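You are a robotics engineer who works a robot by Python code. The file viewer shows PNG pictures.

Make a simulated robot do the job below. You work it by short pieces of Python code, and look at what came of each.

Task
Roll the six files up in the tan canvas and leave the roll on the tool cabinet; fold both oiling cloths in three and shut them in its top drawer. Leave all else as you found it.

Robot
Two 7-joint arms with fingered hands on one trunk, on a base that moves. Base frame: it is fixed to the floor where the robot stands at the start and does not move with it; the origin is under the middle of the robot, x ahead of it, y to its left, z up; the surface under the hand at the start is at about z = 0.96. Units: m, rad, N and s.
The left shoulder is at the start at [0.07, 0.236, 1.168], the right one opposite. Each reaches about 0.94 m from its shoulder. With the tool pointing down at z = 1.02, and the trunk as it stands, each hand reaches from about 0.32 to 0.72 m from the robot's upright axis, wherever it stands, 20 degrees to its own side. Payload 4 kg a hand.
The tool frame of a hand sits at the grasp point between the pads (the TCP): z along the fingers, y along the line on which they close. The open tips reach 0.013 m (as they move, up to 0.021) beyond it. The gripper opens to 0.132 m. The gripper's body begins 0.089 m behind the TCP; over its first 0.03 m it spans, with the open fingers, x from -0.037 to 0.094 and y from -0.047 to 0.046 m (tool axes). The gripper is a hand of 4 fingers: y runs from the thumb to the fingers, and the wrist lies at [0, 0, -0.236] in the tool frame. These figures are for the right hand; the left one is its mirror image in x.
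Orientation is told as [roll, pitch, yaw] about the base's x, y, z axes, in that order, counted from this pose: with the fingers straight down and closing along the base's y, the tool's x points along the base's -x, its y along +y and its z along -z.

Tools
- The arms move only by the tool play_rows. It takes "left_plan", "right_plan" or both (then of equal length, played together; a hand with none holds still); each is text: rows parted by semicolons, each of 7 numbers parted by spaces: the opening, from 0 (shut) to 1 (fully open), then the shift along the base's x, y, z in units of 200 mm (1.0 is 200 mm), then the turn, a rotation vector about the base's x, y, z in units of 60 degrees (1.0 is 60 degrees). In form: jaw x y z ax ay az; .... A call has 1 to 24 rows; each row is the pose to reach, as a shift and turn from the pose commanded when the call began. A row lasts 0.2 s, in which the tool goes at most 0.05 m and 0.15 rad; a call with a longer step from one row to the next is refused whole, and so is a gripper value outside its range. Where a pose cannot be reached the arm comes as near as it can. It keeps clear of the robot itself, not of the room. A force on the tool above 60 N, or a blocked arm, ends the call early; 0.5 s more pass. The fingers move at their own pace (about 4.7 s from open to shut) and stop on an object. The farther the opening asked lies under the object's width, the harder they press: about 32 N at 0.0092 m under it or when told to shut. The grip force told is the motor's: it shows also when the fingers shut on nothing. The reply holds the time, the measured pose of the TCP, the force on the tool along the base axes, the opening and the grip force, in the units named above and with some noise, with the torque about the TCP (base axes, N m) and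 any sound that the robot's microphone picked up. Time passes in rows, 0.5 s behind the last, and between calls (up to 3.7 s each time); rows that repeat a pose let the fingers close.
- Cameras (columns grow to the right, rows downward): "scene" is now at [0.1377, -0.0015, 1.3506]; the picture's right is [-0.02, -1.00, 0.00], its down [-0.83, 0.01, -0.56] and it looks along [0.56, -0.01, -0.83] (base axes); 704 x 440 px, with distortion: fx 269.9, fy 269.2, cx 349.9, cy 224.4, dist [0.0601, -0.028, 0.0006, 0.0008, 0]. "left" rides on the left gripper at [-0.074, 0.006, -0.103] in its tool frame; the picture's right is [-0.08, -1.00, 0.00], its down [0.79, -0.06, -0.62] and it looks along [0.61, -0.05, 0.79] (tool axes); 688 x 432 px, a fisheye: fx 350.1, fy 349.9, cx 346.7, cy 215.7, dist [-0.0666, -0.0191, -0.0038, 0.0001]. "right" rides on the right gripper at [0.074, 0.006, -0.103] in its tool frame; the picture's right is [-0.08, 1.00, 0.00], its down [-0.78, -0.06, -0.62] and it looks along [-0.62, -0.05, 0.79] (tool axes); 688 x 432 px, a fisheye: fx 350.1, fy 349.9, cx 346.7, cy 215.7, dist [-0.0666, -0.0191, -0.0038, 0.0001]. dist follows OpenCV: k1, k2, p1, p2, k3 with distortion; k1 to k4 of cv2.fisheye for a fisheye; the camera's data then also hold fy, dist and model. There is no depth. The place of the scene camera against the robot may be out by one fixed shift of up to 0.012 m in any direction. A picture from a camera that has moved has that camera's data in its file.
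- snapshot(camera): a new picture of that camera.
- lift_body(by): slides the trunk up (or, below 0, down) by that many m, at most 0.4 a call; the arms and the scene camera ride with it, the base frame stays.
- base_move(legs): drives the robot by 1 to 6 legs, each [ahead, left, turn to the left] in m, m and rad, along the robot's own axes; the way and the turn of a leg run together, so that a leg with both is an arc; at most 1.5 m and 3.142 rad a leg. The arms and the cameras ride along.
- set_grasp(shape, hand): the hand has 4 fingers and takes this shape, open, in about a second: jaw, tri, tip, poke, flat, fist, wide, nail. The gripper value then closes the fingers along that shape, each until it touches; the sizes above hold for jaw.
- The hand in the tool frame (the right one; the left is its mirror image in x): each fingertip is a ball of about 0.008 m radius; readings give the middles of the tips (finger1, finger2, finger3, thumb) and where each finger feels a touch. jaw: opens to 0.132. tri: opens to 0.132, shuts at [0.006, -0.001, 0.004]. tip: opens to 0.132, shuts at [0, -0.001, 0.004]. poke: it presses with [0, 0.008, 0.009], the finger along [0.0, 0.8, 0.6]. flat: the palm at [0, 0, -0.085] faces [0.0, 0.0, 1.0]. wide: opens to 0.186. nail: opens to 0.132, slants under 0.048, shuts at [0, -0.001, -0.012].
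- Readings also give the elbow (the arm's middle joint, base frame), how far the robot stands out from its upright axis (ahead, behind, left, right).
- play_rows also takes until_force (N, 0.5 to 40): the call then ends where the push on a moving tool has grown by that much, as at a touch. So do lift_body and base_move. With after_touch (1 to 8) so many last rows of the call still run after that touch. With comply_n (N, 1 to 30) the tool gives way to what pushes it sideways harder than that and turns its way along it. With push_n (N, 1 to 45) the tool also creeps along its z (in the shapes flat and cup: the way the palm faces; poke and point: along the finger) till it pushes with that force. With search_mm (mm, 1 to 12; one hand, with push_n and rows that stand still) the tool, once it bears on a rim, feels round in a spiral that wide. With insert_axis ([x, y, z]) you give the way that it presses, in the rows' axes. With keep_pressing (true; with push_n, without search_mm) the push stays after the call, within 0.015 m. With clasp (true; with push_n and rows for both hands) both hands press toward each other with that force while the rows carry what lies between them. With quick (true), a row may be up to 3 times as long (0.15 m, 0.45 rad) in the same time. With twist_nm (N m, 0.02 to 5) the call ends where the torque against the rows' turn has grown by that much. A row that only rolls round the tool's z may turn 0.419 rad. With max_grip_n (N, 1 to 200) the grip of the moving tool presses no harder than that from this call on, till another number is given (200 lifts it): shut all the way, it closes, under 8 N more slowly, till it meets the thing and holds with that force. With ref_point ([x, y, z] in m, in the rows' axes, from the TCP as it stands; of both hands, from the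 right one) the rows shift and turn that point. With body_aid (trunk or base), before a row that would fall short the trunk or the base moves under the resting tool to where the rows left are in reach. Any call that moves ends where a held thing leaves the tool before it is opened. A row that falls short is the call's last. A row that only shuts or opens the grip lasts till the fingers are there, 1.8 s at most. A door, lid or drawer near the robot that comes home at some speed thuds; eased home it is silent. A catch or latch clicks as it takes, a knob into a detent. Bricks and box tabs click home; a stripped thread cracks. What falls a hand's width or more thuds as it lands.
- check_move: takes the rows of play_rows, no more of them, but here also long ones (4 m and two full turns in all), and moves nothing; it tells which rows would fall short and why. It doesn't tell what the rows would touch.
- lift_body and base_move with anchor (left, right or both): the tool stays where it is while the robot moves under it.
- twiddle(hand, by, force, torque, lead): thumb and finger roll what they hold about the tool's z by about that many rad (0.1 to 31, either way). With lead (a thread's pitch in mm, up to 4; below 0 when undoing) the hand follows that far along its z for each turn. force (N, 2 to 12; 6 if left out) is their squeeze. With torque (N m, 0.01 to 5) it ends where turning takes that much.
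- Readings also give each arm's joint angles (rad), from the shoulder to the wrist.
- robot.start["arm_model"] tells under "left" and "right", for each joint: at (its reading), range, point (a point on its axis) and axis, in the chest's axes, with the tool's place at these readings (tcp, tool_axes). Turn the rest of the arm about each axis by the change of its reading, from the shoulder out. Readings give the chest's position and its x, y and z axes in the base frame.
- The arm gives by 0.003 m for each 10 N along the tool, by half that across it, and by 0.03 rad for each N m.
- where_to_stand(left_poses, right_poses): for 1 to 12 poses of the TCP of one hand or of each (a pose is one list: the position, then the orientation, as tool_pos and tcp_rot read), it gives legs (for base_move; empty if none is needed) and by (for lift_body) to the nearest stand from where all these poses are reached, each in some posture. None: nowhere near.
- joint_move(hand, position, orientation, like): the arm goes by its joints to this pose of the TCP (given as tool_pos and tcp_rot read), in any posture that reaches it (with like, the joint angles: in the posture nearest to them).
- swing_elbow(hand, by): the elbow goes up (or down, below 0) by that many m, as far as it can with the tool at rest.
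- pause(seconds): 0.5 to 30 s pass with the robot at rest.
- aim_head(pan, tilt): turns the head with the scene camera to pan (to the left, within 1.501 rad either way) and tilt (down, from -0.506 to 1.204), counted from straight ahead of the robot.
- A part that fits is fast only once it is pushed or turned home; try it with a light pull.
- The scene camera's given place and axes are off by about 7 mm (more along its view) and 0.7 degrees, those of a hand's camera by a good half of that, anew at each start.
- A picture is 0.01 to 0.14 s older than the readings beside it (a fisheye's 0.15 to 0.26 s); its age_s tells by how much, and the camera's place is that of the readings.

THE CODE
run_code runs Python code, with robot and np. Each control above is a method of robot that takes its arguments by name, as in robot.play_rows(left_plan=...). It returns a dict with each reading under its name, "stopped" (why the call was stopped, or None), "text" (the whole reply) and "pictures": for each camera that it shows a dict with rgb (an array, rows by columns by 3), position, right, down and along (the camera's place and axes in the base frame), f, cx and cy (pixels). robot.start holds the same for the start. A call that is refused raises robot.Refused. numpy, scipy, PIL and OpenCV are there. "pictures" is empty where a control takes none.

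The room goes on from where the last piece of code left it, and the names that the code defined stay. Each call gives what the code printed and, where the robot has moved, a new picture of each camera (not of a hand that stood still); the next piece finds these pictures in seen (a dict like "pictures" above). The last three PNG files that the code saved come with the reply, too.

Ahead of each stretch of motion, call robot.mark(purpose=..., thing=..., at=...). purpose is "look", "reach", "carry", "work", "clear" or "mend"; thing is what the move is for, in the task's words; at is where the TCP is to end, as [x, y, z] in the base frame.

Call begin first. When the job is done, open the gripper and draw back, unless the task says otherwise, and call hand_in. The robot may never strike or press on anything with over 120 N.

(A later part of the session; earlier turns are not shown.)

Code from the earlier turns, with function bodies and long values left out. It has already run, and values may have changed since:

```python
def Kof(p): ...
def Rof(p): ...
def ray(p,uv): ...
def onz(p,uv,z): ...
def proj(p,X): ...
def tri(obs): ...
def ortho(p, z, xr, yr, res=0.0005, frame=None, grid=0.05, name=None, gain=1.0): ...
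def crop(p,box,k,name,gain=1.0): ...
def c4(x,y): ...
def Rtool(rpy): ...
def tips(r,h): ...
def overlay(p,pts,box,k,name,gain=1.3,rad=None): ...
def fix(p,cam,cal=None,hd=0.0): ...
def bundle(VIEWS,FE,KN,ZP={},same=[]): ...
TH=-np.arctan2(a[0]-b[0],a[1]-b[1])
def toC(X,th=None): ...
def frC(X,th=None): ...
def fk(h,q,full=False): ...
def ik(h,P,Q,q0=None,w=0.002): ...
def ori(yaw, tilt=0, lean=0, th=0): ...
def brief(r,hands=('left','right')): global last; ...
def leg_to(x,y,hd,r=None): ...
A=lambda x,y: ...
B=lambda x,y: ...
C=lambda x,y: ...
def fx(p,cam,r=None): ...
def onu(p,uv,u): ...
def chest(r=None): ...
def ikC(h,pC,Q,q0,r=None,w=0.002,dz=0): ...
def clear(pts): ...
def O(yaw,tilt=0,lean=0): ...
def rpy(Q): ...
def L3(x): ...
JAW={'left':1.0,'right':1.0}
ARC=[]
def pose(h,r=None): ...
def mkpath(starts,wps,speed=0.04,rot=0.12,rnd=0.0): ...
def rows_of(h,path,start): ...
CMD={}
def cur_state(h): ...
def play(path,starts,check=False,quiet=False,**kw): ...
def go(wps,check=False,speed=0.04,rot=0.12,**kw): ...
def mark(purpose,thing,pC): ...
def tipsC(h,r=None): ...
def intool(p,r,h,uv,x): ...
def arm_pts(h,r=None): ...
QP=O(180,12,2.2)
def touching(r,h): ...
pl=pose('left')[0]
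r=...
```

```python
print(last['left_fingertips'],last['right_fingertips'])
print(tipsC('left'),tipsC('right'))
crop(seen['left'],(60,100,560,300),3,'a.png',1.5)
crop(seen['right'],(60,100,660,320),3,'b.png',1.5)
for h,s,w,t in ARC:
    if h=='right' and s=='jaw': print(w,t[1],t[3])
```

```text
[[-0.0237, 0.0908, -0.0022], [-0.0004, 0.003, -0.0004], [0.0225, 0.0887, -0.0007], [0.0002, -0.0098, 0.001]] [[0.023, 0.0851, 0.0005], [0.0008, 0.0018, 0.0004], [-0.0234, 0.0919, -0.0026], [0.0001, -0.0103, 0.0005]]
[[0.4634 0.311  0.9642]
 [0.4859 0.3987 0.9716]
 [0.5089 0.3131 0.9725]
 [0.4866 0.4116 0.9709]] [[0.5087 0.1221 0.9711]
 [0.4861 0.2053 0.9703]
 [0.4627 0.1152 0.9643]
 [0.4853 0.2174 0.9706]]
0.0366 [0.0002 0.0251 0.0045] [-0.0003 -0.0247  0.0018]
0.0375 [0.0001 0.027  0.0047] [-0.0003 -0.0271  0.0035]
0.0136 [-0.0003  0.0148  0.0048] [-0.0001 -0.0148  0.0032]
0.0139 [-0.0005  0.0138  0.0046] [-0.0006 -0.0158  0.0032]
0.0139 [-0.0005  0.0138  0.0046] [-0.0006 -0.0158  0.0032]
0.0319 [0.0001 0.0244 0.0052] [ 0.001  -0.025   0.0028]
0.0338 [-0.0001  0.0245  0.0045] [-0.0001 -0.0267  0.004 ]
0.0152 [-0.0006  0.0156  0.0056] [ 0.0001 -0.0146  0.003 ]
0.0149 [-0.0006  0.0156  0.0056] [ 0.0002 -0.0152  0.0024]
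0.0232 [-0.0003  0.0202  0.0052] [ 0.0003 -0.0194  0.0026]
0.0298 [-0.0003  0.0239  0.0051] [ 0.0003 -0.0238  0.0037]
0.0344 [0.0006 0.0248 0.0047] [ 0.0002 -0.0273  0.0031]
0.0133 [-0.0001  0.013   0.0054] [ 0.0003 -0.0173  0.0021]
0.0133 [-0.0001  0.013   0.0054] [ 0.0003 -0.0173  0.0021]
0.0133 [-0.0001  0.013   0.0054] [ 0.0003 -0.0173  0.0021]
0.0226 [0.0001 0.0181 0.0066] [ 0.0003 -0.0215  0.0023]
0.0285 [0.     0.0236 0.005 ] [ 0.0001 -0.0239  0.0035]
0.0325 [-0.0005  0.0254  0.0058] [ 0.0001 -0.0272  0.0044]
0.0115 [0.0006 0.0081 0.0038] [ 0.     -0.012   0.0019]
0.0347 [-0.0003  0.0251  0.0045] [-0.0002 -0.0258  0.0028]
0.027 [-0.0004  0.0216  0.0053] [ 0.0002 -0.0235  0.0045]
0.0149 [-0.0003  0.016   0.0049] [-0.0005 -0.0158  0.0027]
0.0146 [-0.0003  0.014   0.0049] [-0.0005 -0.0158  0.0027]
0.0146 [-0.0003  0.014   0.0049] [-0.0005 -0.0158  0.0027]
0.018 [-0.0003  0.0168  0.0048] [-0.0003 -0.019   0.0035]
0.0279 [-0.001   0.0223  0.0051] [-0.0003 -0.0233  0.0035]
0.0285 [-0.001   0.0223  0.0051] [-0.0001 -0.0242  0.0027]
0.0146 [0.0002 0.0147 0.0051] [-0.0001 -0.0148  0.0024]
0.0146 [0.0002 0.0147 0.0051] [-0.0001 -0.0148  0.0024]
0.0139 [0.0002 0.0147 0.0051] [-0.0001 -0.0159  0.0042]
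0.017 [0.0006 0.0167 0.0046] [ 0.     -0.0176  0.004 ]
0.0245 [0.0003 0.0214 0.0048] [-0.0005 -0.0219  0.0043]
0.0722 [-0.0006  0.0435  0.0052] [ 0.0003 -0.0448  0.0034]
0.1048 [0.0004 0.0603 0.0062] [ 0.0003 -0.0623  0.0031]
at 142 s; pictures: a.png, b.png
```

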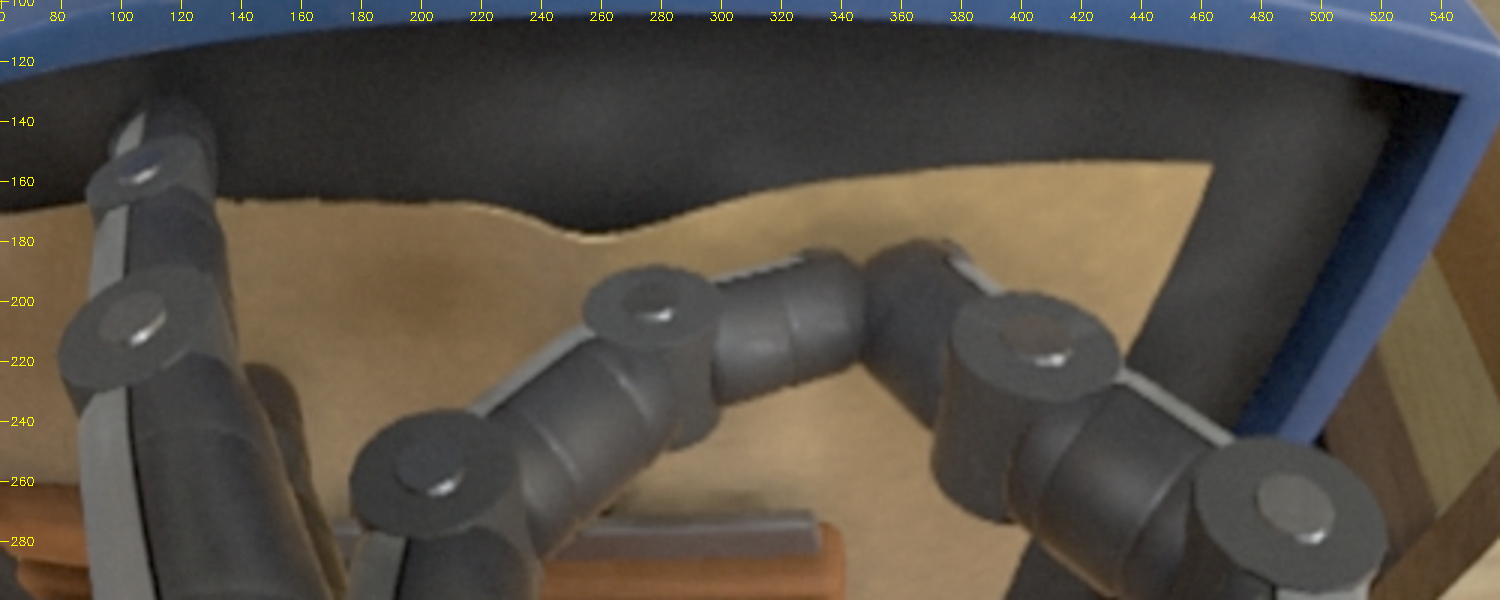

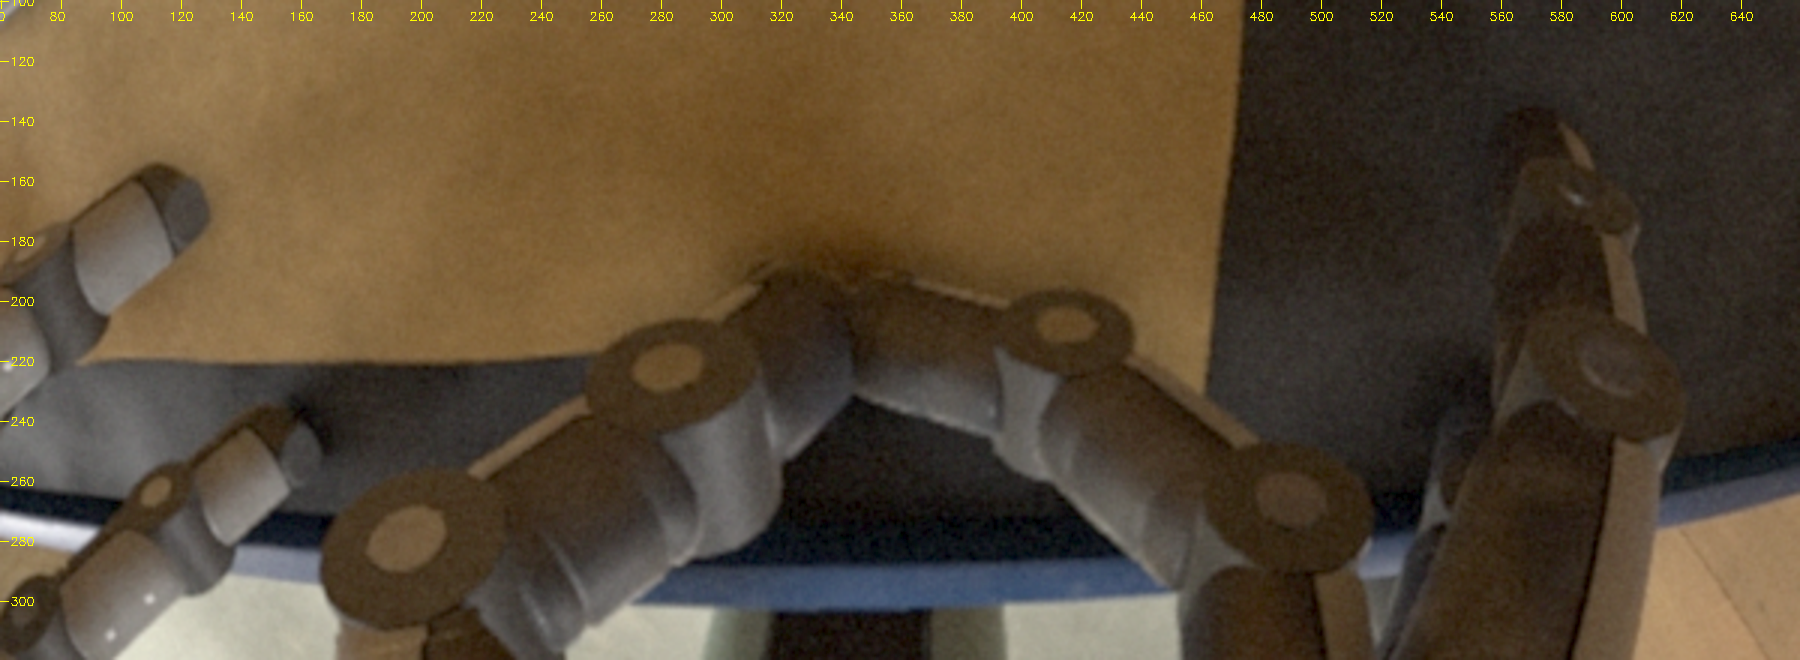

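```python
mark('mend','canvas',[0.509,0.395,0.974])
r=go([dict(left=([0.488,0.402,0.985],None,0.02),right=([0.487,0.207,0.985],None,0.02),n=2),dict(left=([0.505,0.405,1.02],O(135,4),0.05),right=([0.503,0.195,1.02],O(135,4),0.05))],quiet=True,rot=0.145,max_grip_n=200)
r=robot.set_grasp(shape='jaw',hand='left'); r=robot.set_grasp(shape='jaw',hand='right'); brief(r); JAW.update(left=1.0,right=1.0)
r=go([dict(left=([0.509,0.395,1.015],O(95),0.05),right=([0.506,0.205,1.015],O(95),0.05),n=14),dict(left=([0.509,0.395,0.984],O(90),0.036),right=([0.506,0.205,0.984],O(90),0.036),n=5)])
print(tipsC('left'),tipsC('right'))
P24={c:robot.snapshot(camera=c)['pictures'][c] for c in('left','right')}
ortho(fx(P24['left'],'left'),0.9605,(0.44,0.62),(0.24,0.48),res=0.0003,frame=(0,0,TH),name='a.png',gain=1.3,grid=0.02)
ortho(fx(P24['right'],'right'),0.9605,(0.44,0.62),(0.12,0.36),res=0.0003,frame=(0,0,TH),name='b.png',gain=1.3,grid=0.02);
```

```text
t 145.8 stopped: None base [0.1633, 0.235, -0.249] chest z 1.269
  left C [0.5052 0.4056 1.0189] rot [-0.049, 0.052, 2.108] F [ 0.2 -0.   0.1] w 0.1318 gf 0.0 q [2.176, 0.565, -2.033, 2.321, -1.152, 0.216, 0.913]
  right C [0.5036 0.1948 1.0183] rot [-0.049, 0.052, 2.103] F [ 0.2 -0.3 -0.1] w 0.1311 gf 0.0 q [2.227, 0.353, -2.066, 2.255, -1.026, 0.257, -0.517]
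t 150.1 stopped: None base [0.1633, 0.235, -0.249] chest z 1.2691
  left C [0.5088 0.3957 0.9829] rot [-0.007, 0.002, 1.321] F [ 0.1 -0.2  0.1] w 0.0341 gf 0.0 q [2.119, 0.496, -2.119, 2.239, -1.072, 0.208, 0.094]
  right C [0.5068 0.2045 0.9823] rot [0.0, 0.001, 1.319] F [ 0.2 -0.4  0. ] w 0.0344 gf 0.0 q [2.082, 0.333, -2.049, 2.162, -1.063, 0.236, 0.208]
   > left joints allow a turn about the tool's z of: [3.142, -2.967]
   > right joints allow a turn about the tool's z of: [2.793, -3.316]
[[0.4832 0.4191 0.9782]
 [0.4841 0.3957 0.9778]
 [0.4828 0.3723 0.9767]
 [0.5356 0.3957 0.9795]] [[0.4822 0.1813 0.9784]
 [0.4818 0.2047 0.9775]
 [0.4817 0.2274 0.9781]
 [0.5307 0.2046 0.9799]]
at 150 s; pictures: scene, right, left, a.png, b.png
```

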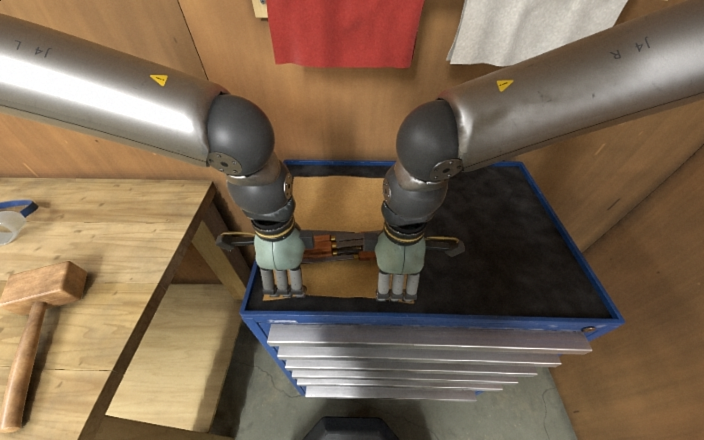

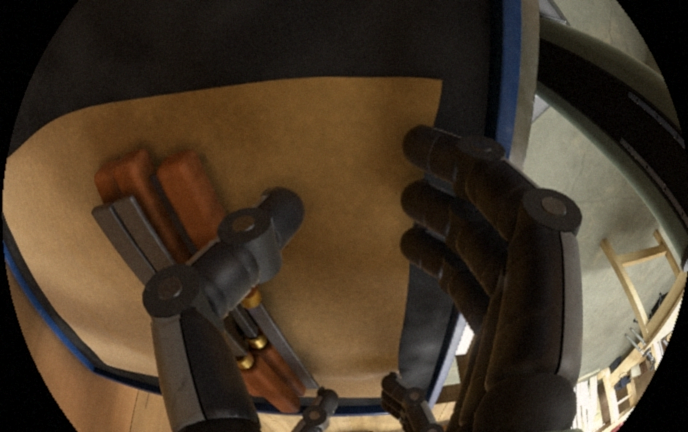

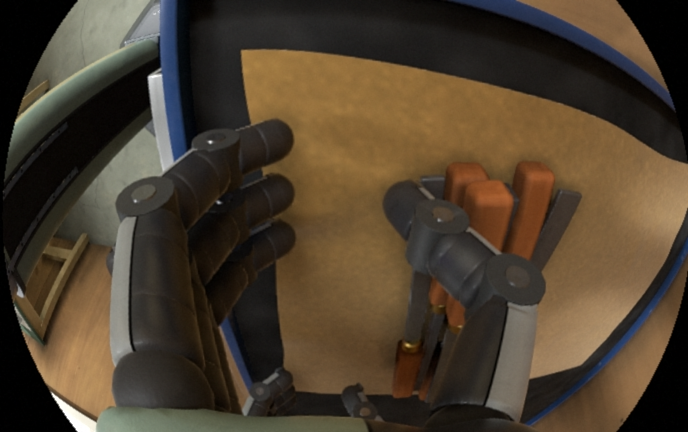

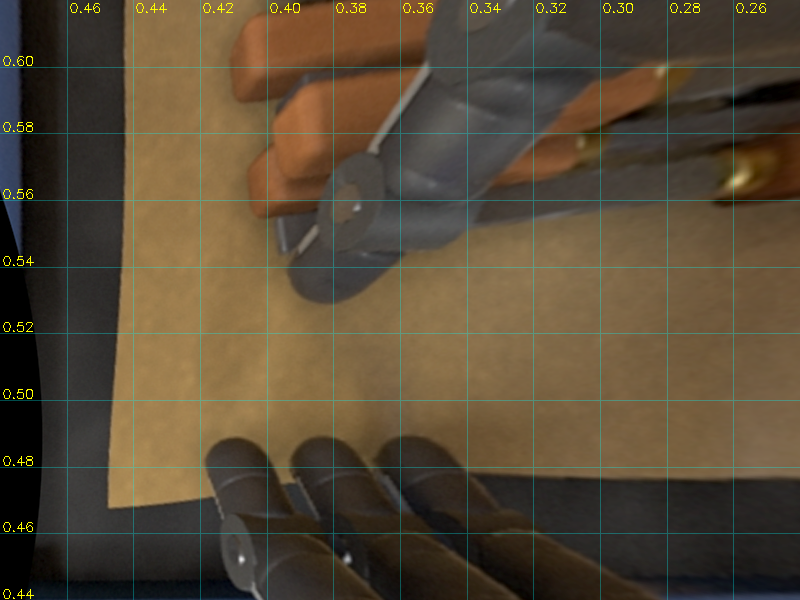

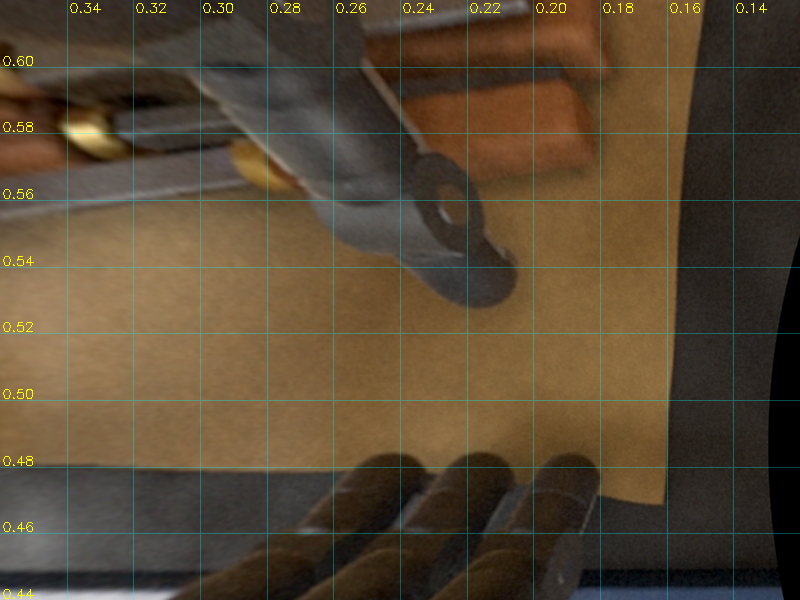

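```python
mark('work','canvas',[0.522,0.395,0.972])
r=go([dict(left=([0.505,0.395,0.9735],O(90,0.5),0.036),right=([0.5065,0.205,0.9735],O(90,0.5),0.036),n=2),dict(left=(None,None,None),right=(None,None,None),n=4),
      dict(left=([0.514,0.395,0.9725],None,0.018),right=([0.5155,0.205,0.9725],None,0.018),n=6)],push_n=8)
print(tipsC('left'),tipsC('right'))
```

```text
t 153.0 stopped: None base [0.1632, 0.2351, -0.249] chest z 1.2694
  left C [0.5138 0.3951 0.9708] rot [-0.012, 0.002, 1.321] F [-2.3  0.8 12.7] w 0.0124 gf 2.9 q [2.084, 0.487, -2.129, 2.215, -1.068, 0.175, 0.077]
  right C [0.5151 0.2044 0.9698] rot [-0.007, 0.002, 1.32] F [ 0.3 -0.1  3.6] w 0.0158 gf 12.6 q [2.049, 0.325, -2.068, 2.129, -1.059, 0.208, 0.178]
   > left joints allow a turn about the tool's z of: [3.142, -2.967]
   > right joints allow a turn about the tool's z of: [2.793, -3.316]
[[0.5038 0.4174 0.9675]
 [0.5036 0.3953 0.9672]
 [0.5033 0.3725 0.9676]
 [0.5239 0.3956 0.9699]] [[0.5051 0.181  0.9676]
 [0.5022 0.2044 0.9678]
 [0.5061 0.2274 0.9677]
 [0.5184 0.2039 0.9724]]
at 153 s; pictures: scene, right, left
```

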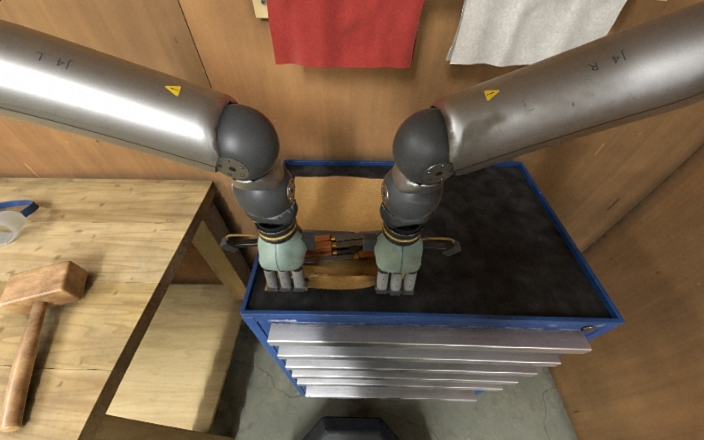

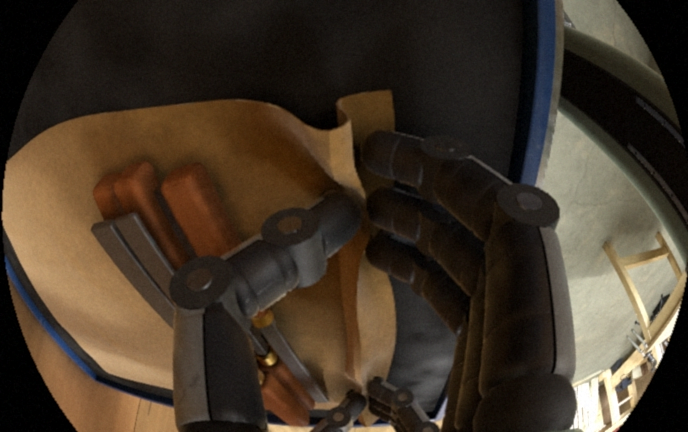

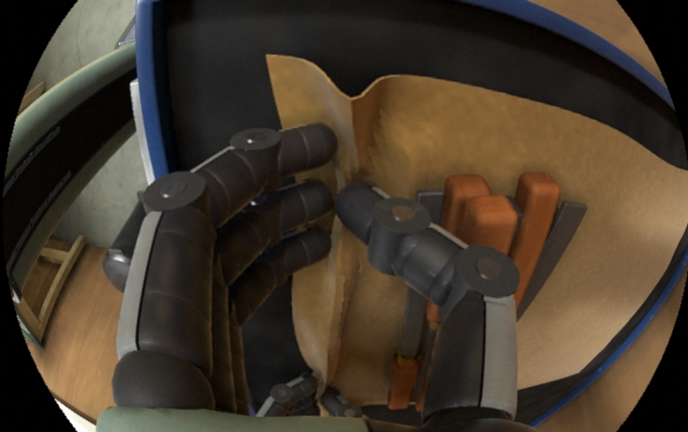

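```python
r=go([dict(left=([0.514,0.395,0.9712],O(90,0),0.0),right=([0.515,0.205,0.9705],O(90,0),0.0),n=3,jump=True)],max_grip_n=22)
mark('work','canvas',[0.447,0.395,0.992])
r=go([dict(left=([0.512,0.395,0.987],None,None),right=([0.513,0.205,0.987],None,None),n=3),dict(left=([0.49,0.395,0.992],None,None),right=([0.492,0.205,0.992],None,None),n=3)])
```

```text
t 154.9 stopped: None base [0.1633, 0.235, -0.249] chest z 1.2694
  left C [0.5153 0.395  0.9709] rot [-0.007, 0.004, 1.323] F [ 0.7  0.3 11.2] w 0.0053 gf 21.9 q [2.084, 0.487, -2.128, 2.208, -1.068, 0.182, 0.073]
  right C [0.516  0.2056 0.9714] rot [0.0, 0.001, 1.319] F [ 0.8 -0.3  5.3] w 0.0037 gf 22.0 q [2.051, 0.323, -2.065, 2.121, -1.061, 0.22, 0.173]
   > left joints allow a turn about the tool's z of: [3.142, -2.967]
   > right joints allow a turn about the tool's z of: [2.793, -3.316]
t 157.3 stopped: None base [0.1633, 0.235, -0.249] chest z 1.2693
  left C [0.4904 0.3955 0.9878] rot [0.001, 0.002, 1.321] F [ 0.5 -0.5  0. ] w 0.0 gf 22.5 q [2.121, 0.511, -2.084, 2.295, -1.091, 0.211, 0.141]
  right C [0.4927 0.2052 0.9918] rot [-0.002, 0.001, 1.319] F [ 0.9 -0.1  0.1] w 0.0003 gf 22.0 q [2.091, 0.344, -2.011, 2.21, -1.086, 0.243, 0.25]
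   > left joints allow a turn about the tool's z of: [3.142, -2.793]
   > right joints allow a turn about the tool's z of: [2.793, -3.316]
at 157 s; pictures: scene, right, left
```

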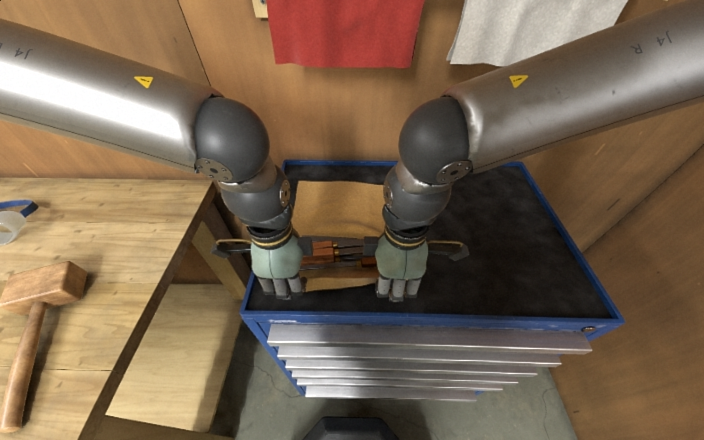

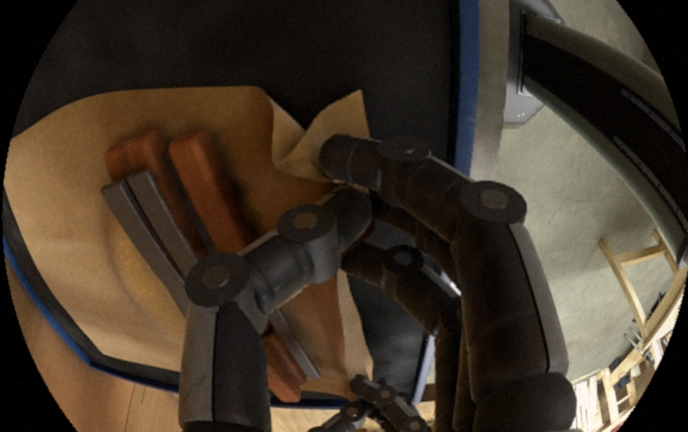

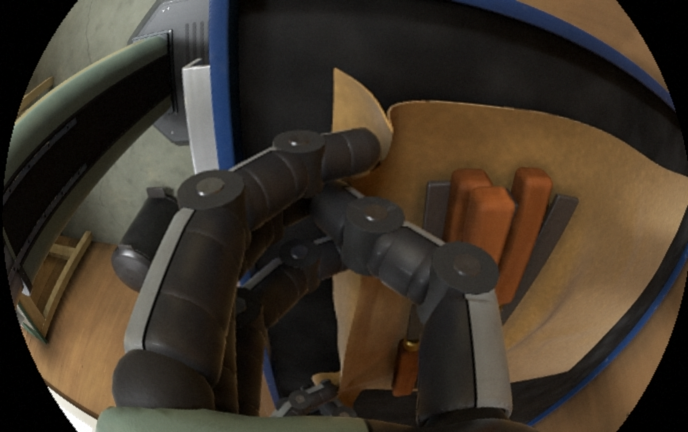

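```python
CMD.clear()
r=go([dict(left=([0.440,0.395,0.994],None,None),right=([0.441,0.205,0.994],None,None),n=6)])
P25={c:robot.snapshot(camera=c)['pictures'][c] for c in('left','right','scene')}
ortho(fx(P25['scene'],'scene'),0.9605,(0.40,0.90),(0.08,0.52),res=0.0005,frame=(0,0,TH),name='c.png',gain=1.3,grid=0.02)
ortho(fx(P25['left'],'left'),0.966,(0.42,0.64),(0.20,0.48),res=0.0003,frame=(0,0,TH),name='a.png',gain=1.3,grid=0.02)
ortho(fx(P25['right'],'right'),0.966,(0.42,0.64),(0.12,0.40),res=0.0003,frame=(0,0,TH),name='b.png',gain=1.3,grid=0.02);
```

```text
t 159.0 stopped: stopped in row 6 (left hand): the held thing left the tool; the commanded pose is now the measured one base [0.1633, 0.235, -0.249] chest z 1.2686
  left C [0.4486 0.3956 0.9932] rot [0.001, 0.002, 1.321] F [ 0.7  0.2 -0.2] w 0.0 gf 17.3 q [2.152, 0.515, -2.054, 2.433, -1.08, 0.195, 0.274]
  right C [0.4493 0.2058 0.9933] rot [-0.004, 0.002, 1.32] F [ 0.8  0.2 -0.4] w 0.0 gf 22.3 q [2.108, 0.335, -1.97, 2.344, -1.075, 0.218, 0.393]
   > left joints allow a turn about the tool's z of: [3.316, -2.618]
   > right joints allow a turn about the tool's z of: [2.618, -3.316]
   > stopped in row 6 (left hand): the held thing left the tool; the commanded pose is now the measured one
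at 159 s; pictures: scene, right, left, c.png, a.png, b.png
```

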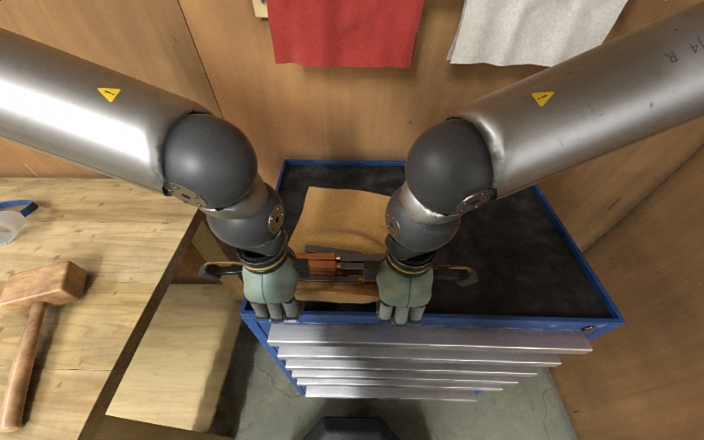

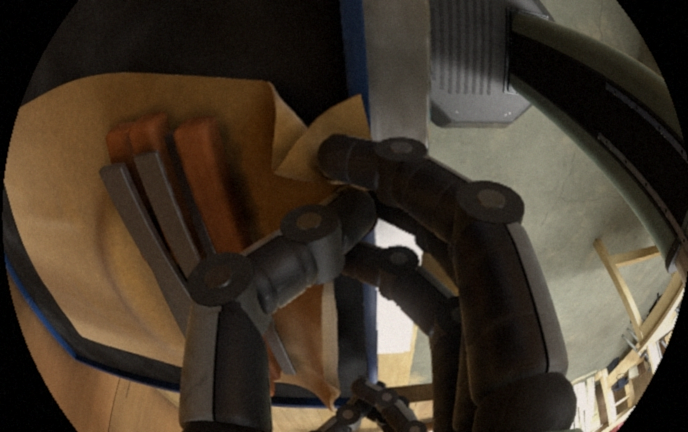

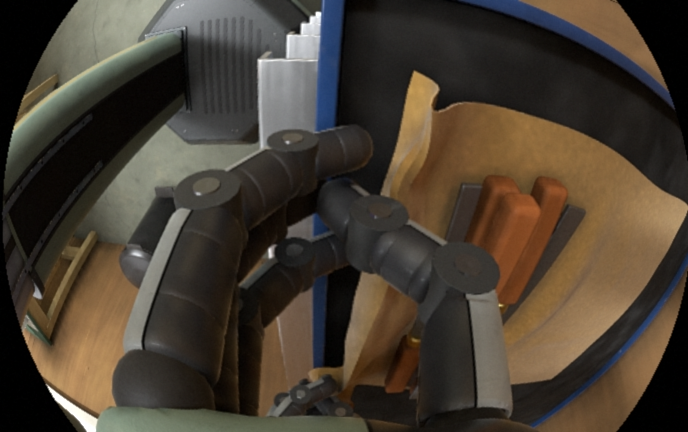

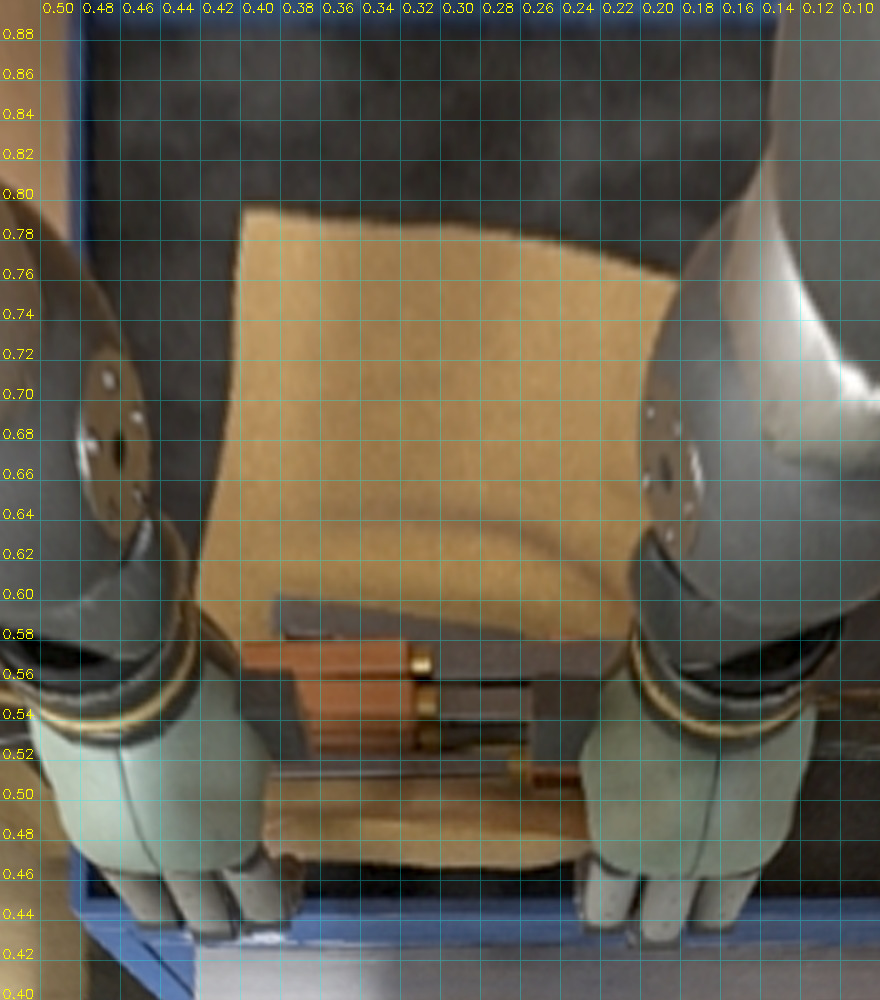

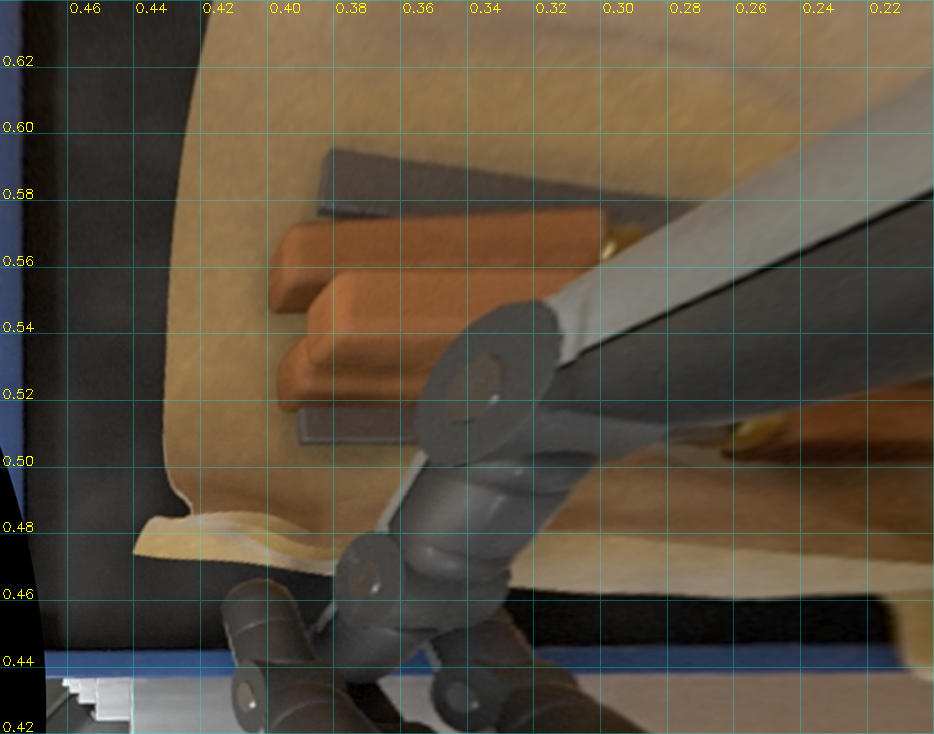

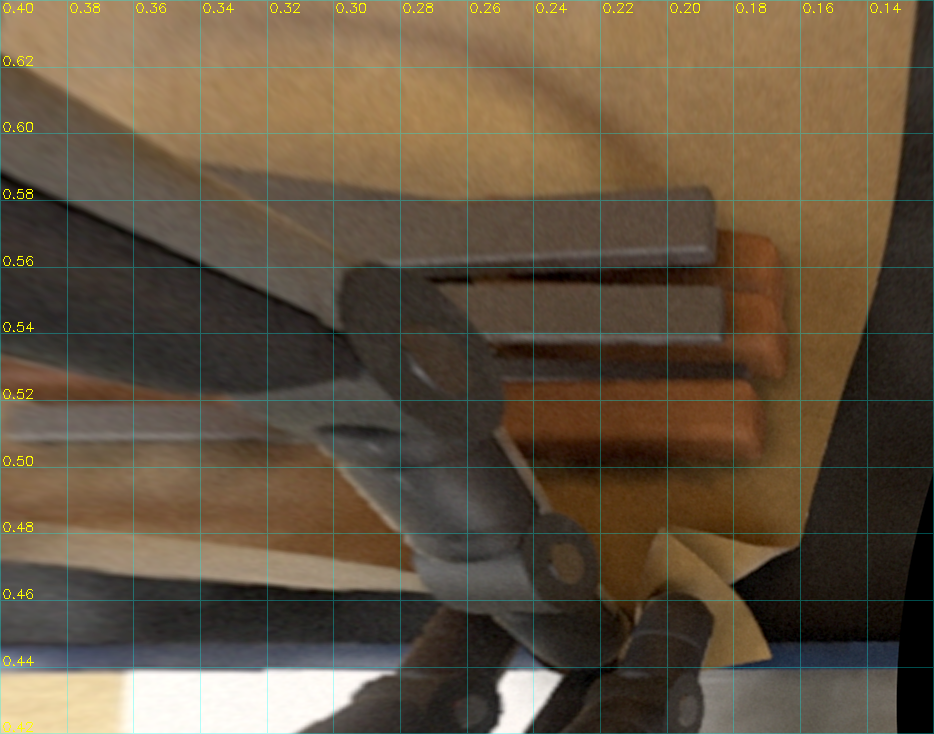

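```python
r25=last
crop(P25['left'],(280,40,600,432),3,'a.png',1.4)
crop(P25['right'],(200,60,440,432),3,'b.png',1.6)
crop(P25['scene'],(250,230,450,330),7,'c.png',1.3)
print(tipsC('left'),tipsC('right'))
```

```text
[[0.4531 0.4187 0.9935]
 [0.4365 0.3958 0.9865]
 [0.454  0.3726 0.9934]
 [0.4466 0.3954 0.994 ]] [[0.4507 0.1827 0.9926]
 [0.4356 0.2058 0.9871]
 [0.4518 0.2297 0.992 ]
 [0.4507 0.2053 0.9943]]
at 159 s; pictures: a.png, b.png, c.png
```

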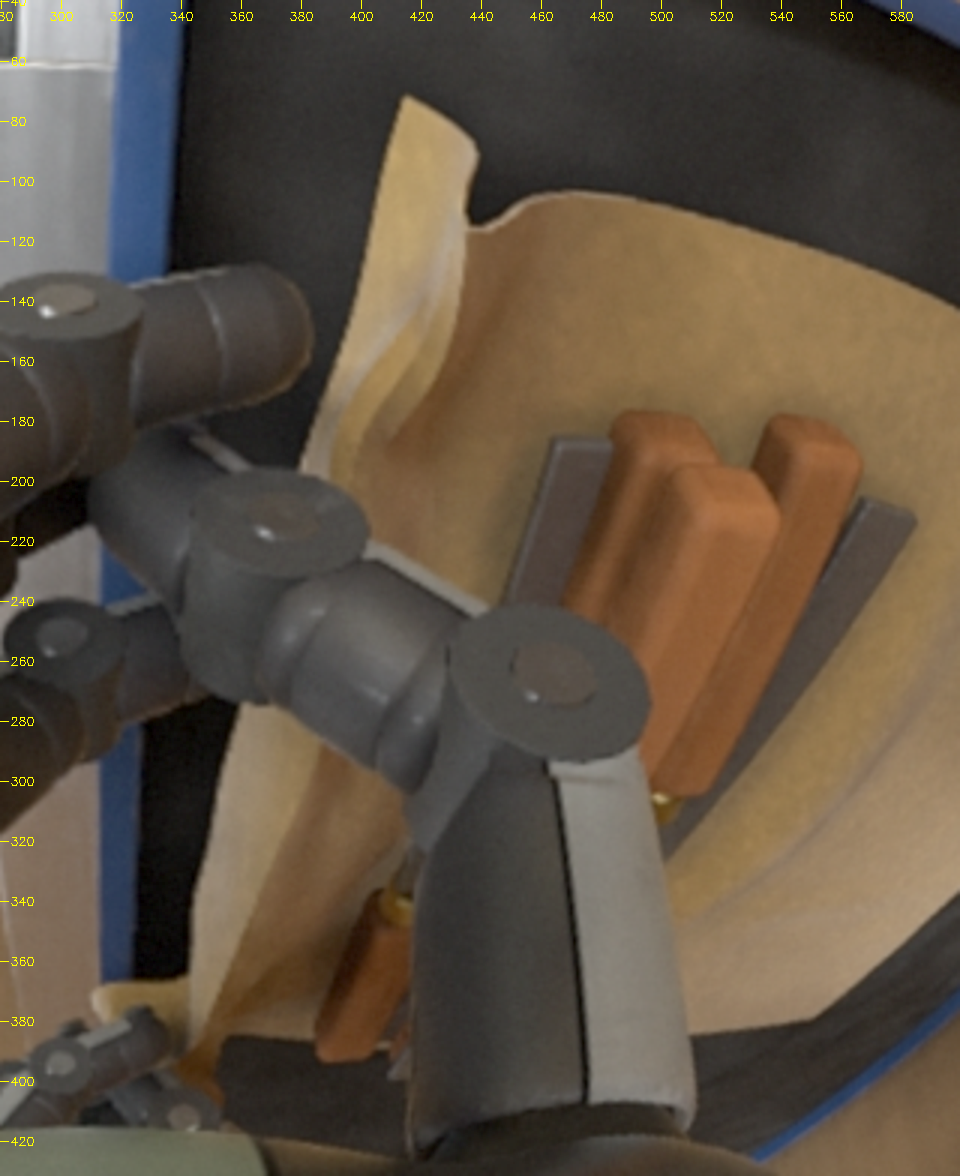

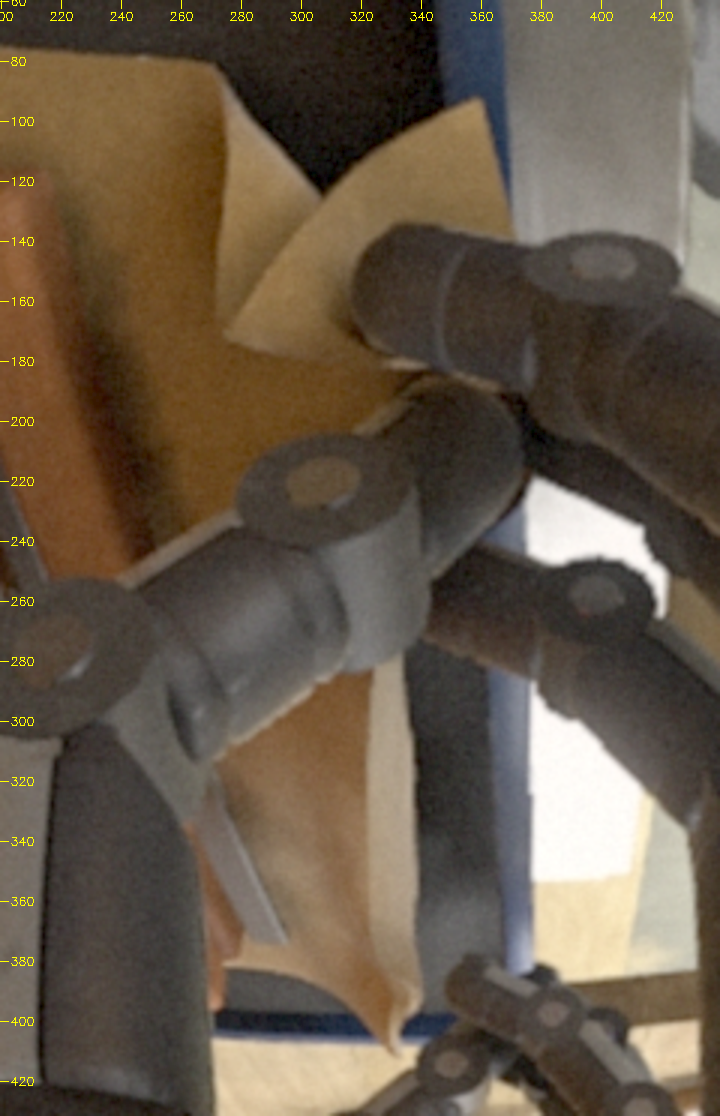

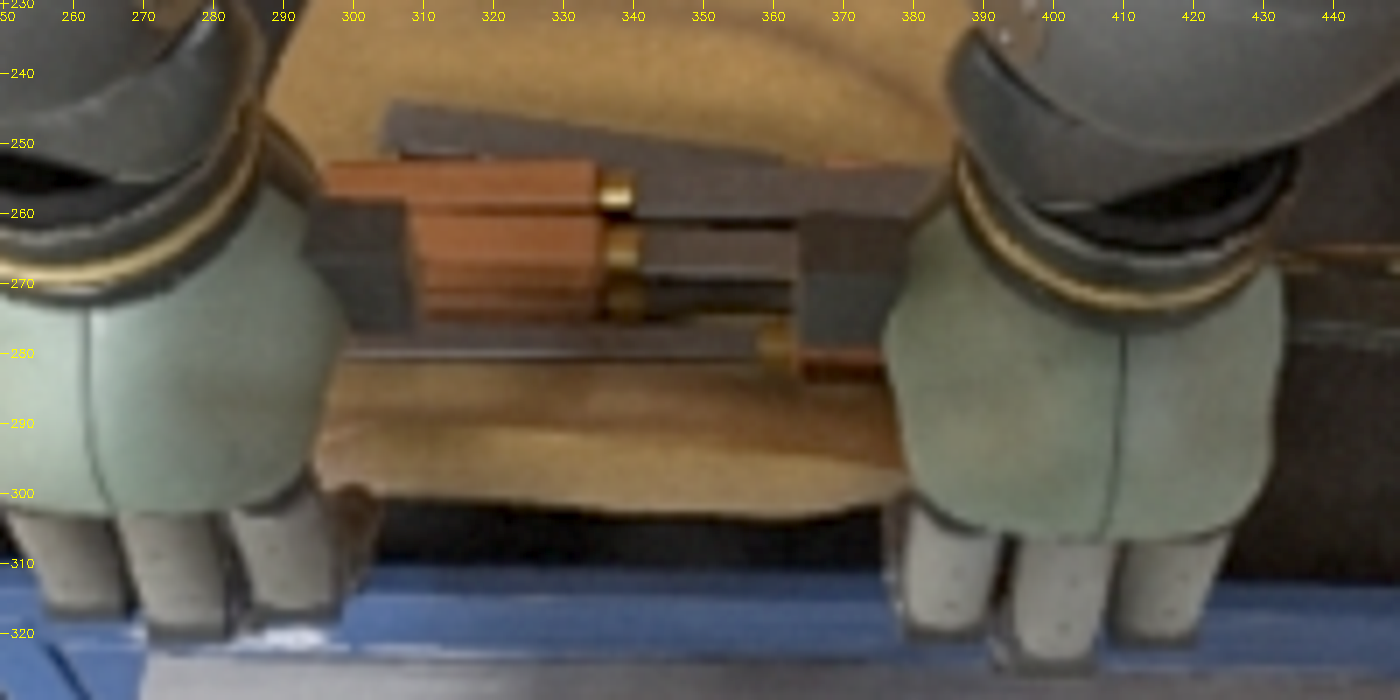

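```python
P26={c:robot.snapshot(camera=c)['pictures'][c] for c in('left','right','scene')}
Lc,Rc,Sc=fx(P26['left'],'left'),fx(P26['right'],'right'),fx(P26['scene'],'scene')
def triC(obs):
    X,e=tri(obs); return toC(X),e
print('apex',triC([(Lc,(436,115)),(Rc,(331,409))]))
print('corner',triC([(Lc,(415,71)),(Rc,(339,395))]))
print('root',triC([(Lc,(468,103)),(Rc,(285,380))]))
print('blade tip',triC([(Lc,(464,186)),(Rc,(295,373))]))
for z in (0.961,0.97,0.98,0.99): print(z,toC(onz(Lc,[(415,71),(395,150),(381,195),(360,275),(345,335)],z))[:,:2].ravel(), toC(onz(Sc,[(310,301),(340,302)],z))[:,:2].ravel())
crop(P26['left'],(280,40,600,432),3,'a.png',1.4)
```

```text
apex (array([0.4798, 0.4307, 0.9881]), [0.0009, 0.0009])
corner (array([0.474 , 0.4413, 0.9691]), [0.0006, 0.0006])
root (array([0.5142, 0.4256, 0.9561]), [0.0108, 0.0108])
blade tip (array([0.5065, 0.3909, 0.9682]), [0.0006, 0.0006])
0.961 [0.4751 0.4395 0.4719 0.4021 0.4689 0.3776 0.4647 0.321  0.4609 0.2551] [0.4687 0.3572 0.4677 0.3001]
0.97 [0.4731 0.4415 0.4701 0.4066 0.4673 0.3836 0.4634 0.3308 0.4599 0.2691] [0.4646 0.3557 0.4636 0.2997]
0.98 [0.471  0.4437 0.4682 0.4115 0.4656 0.3903 0.462  0.3416 0.4588 0.2848] [0.4601 0.3541 0.4591 0.2993]
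0.99 [0.4688 0.4459 0.4663 0.4165 0.4639 0.3971 0.4606 0.3525 0.4576 0.3004] [0.4556 0.3525 0.4546 0.2988]
at 159 s; pictures: a.png
```

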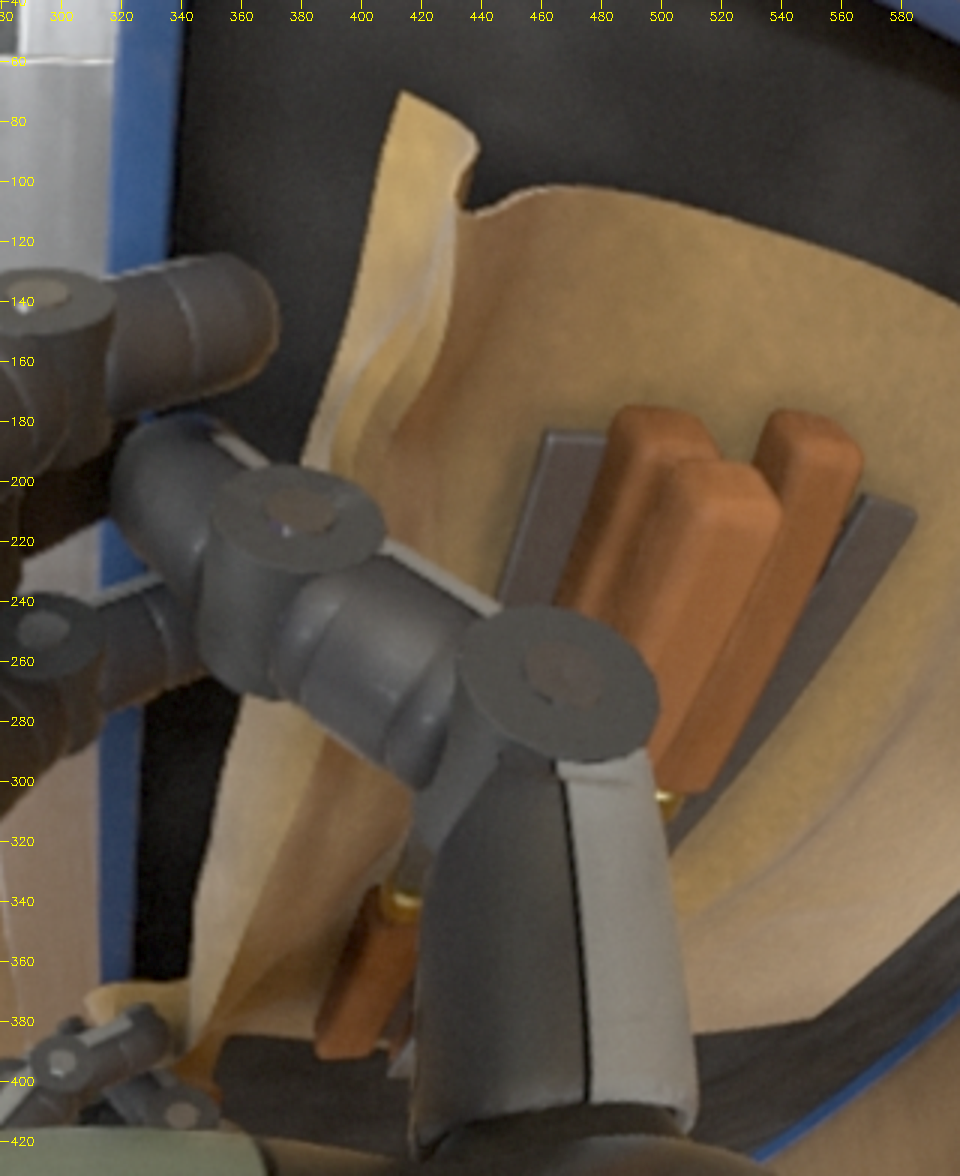

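```python
CMD.clear()
mark('mend','canvas',[0.479,0.385,0.98])
r=go([dict(left=([0.455,0.392,1.008],O(88),0.02),n=2,jump=True),dict(left=([0.479,0.386,1.006],O(87),0.024),n=3,jump=True),dict(left=([0.479,0.386,0.981],None,0.023),n=3)],max_grip_n=10)
print(tipsC('left'))
```

```text
t 161.5 stopped: None base [0.1633, 0.235, -0.249] chest z 1.2686
  left C [0.4792 0.3853 0.9802] rot [0.0, 0.004, 1.269] F [ 0.3 -0.1 -0.2] w 0.0242 gf 0.0 q [2.1, 0.48, -2.072, 2.318, -1.082, 0.183, 0.141]
   > left joints allow a turn about the tool's z of: [3.142, -2.793]
[[0.4604 0.41   0.9748]
 [0.4601 0.386  0.9747]
 [0.458  0.3633 0.975 ]
 [0.4998 0.3843 0.9777]]
at 162 s; pictures: scene, left
```

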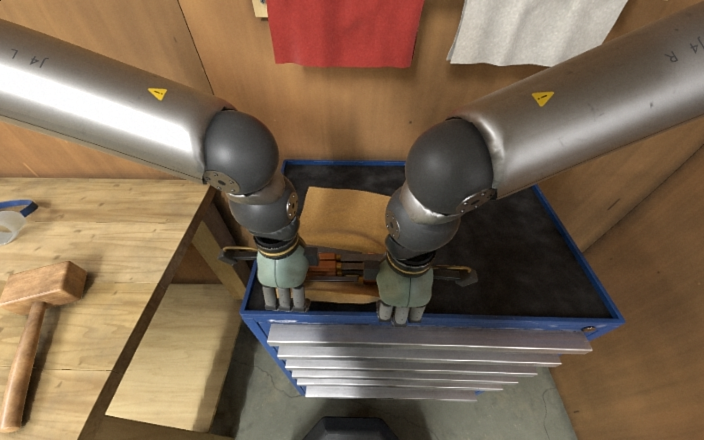

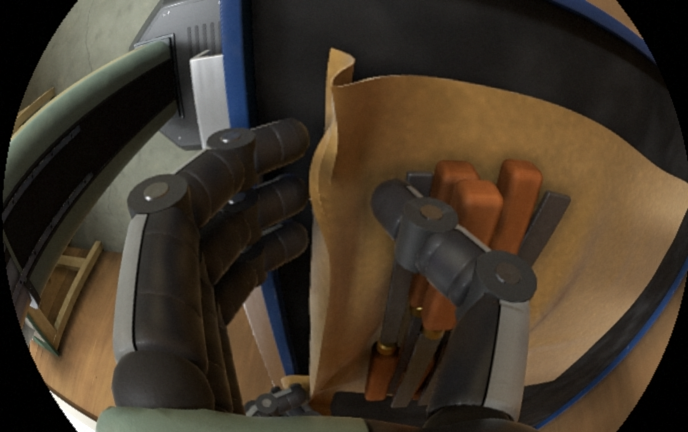

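```python
r=go([dict(left=([0.476,0.386,0.979],O(87,-2),0.0),n=2,jump=True),dict(left=(None,None,0.0),n=3,jump=True)],max_grip_n=10)
print(tipsC('left'))
mark('work','canvas',[0.449,0.392,0.994])
r=go([dict(left=([0.472,0.387,0.990],O(88,0),None),n=2),dict(left=([0.450,0.392,0.994],O(90,0),None),n=4)])
print(tipsC('left'))
```

```text
t 163.1 stopped: None base [0.1633, 0.235, -0.249] chest z 1.2686
  left C [0.4761 0.3857 0.9791] rot [0.033, 0.007, 1.269] F [ 0.4 -0.5  0.1] w 0.0 gf 0.1 q [2.093, 0.483, -2.073, 2.302, -1.08, 0.215, 0.126]
   > left_mean force: [0.26, -0.24, 0.02]
   > right_mean force: [0.64, -0.25, -0.28]
   > left joints allow a turn about the tool's z of: [3.142, -2.793]
[[0.4748 0.4085 0.9729]
 [0.4661 0.3863 0.973 ]
 [0.4703 0.363  0.9733]
 [0.4837 0.3854 0.9741]]
t 164.9 stopped: None base [0.1633, 0.235, -0.249] chest z 1.2686
  left C [0.4506 0.3912 0.9938] rot [-0.005, 0.002, 1.318] F [ 0.8 -3.5 -0.5] w 0.0 gf 10.4 q [2.145, 0.503, -2.042, 2.426, -1.087, 0.195, 0.278]
   > left joints allow a turn about the tool's z of: [3.316, -2.618]
[[0.4557 0.4142 0.991 ]
 [0.4394 0.3909 0.9869]
 [0.4516 0.3686 0.9884]
 [0.4566 0.391  0.9889]]
at 165 s; pictures: scene, left
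```

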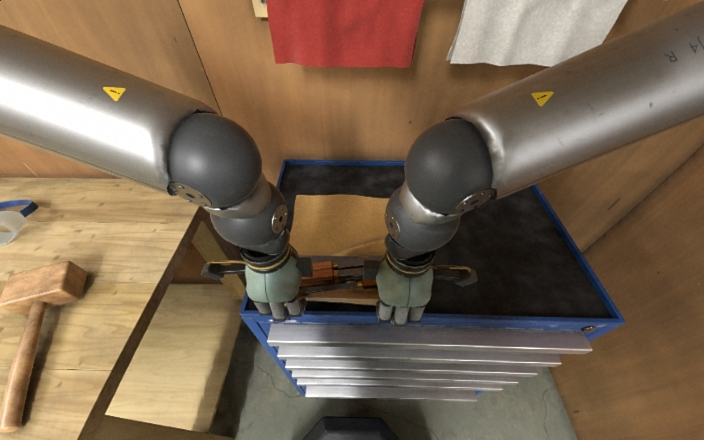

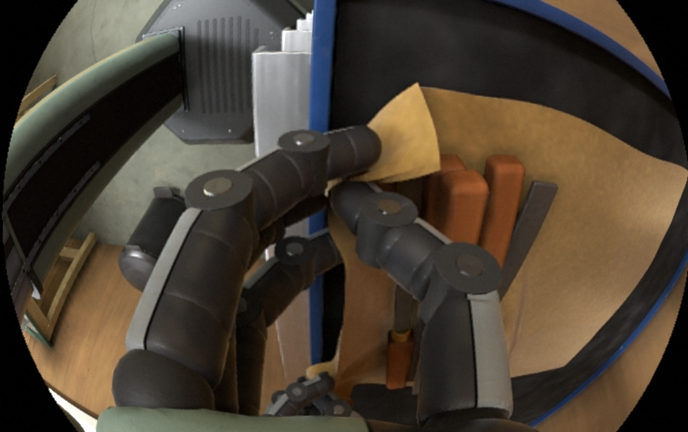

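```python
def snaps(*cams):
    global V
    V={c:fx(robot.snapshot(camera=c)['pictures'][c],c) for c in (cams or('left','right','scene'))}; return V
def orth(c,z,ur,vr,name,res=0.0003,gain=1.3,grid=0.02): ortho(V[c],z,ur,vr,res=res,frame=(0,0,TH),name=name,gain=gain,grid=grid)
snaps()
orth('scene',0.9605,(0.40,0.84),(0.08,0.52),'c.png',0.0005)
orth('left',0.966,(0.42,0.62),(0.20,0.48),'a.png')
orth('right',0.966,(0.42,0.62),(0.12,0.40),'b.png')
```

```text
at 165 s; pictures: c.png, a.png, b.png
```

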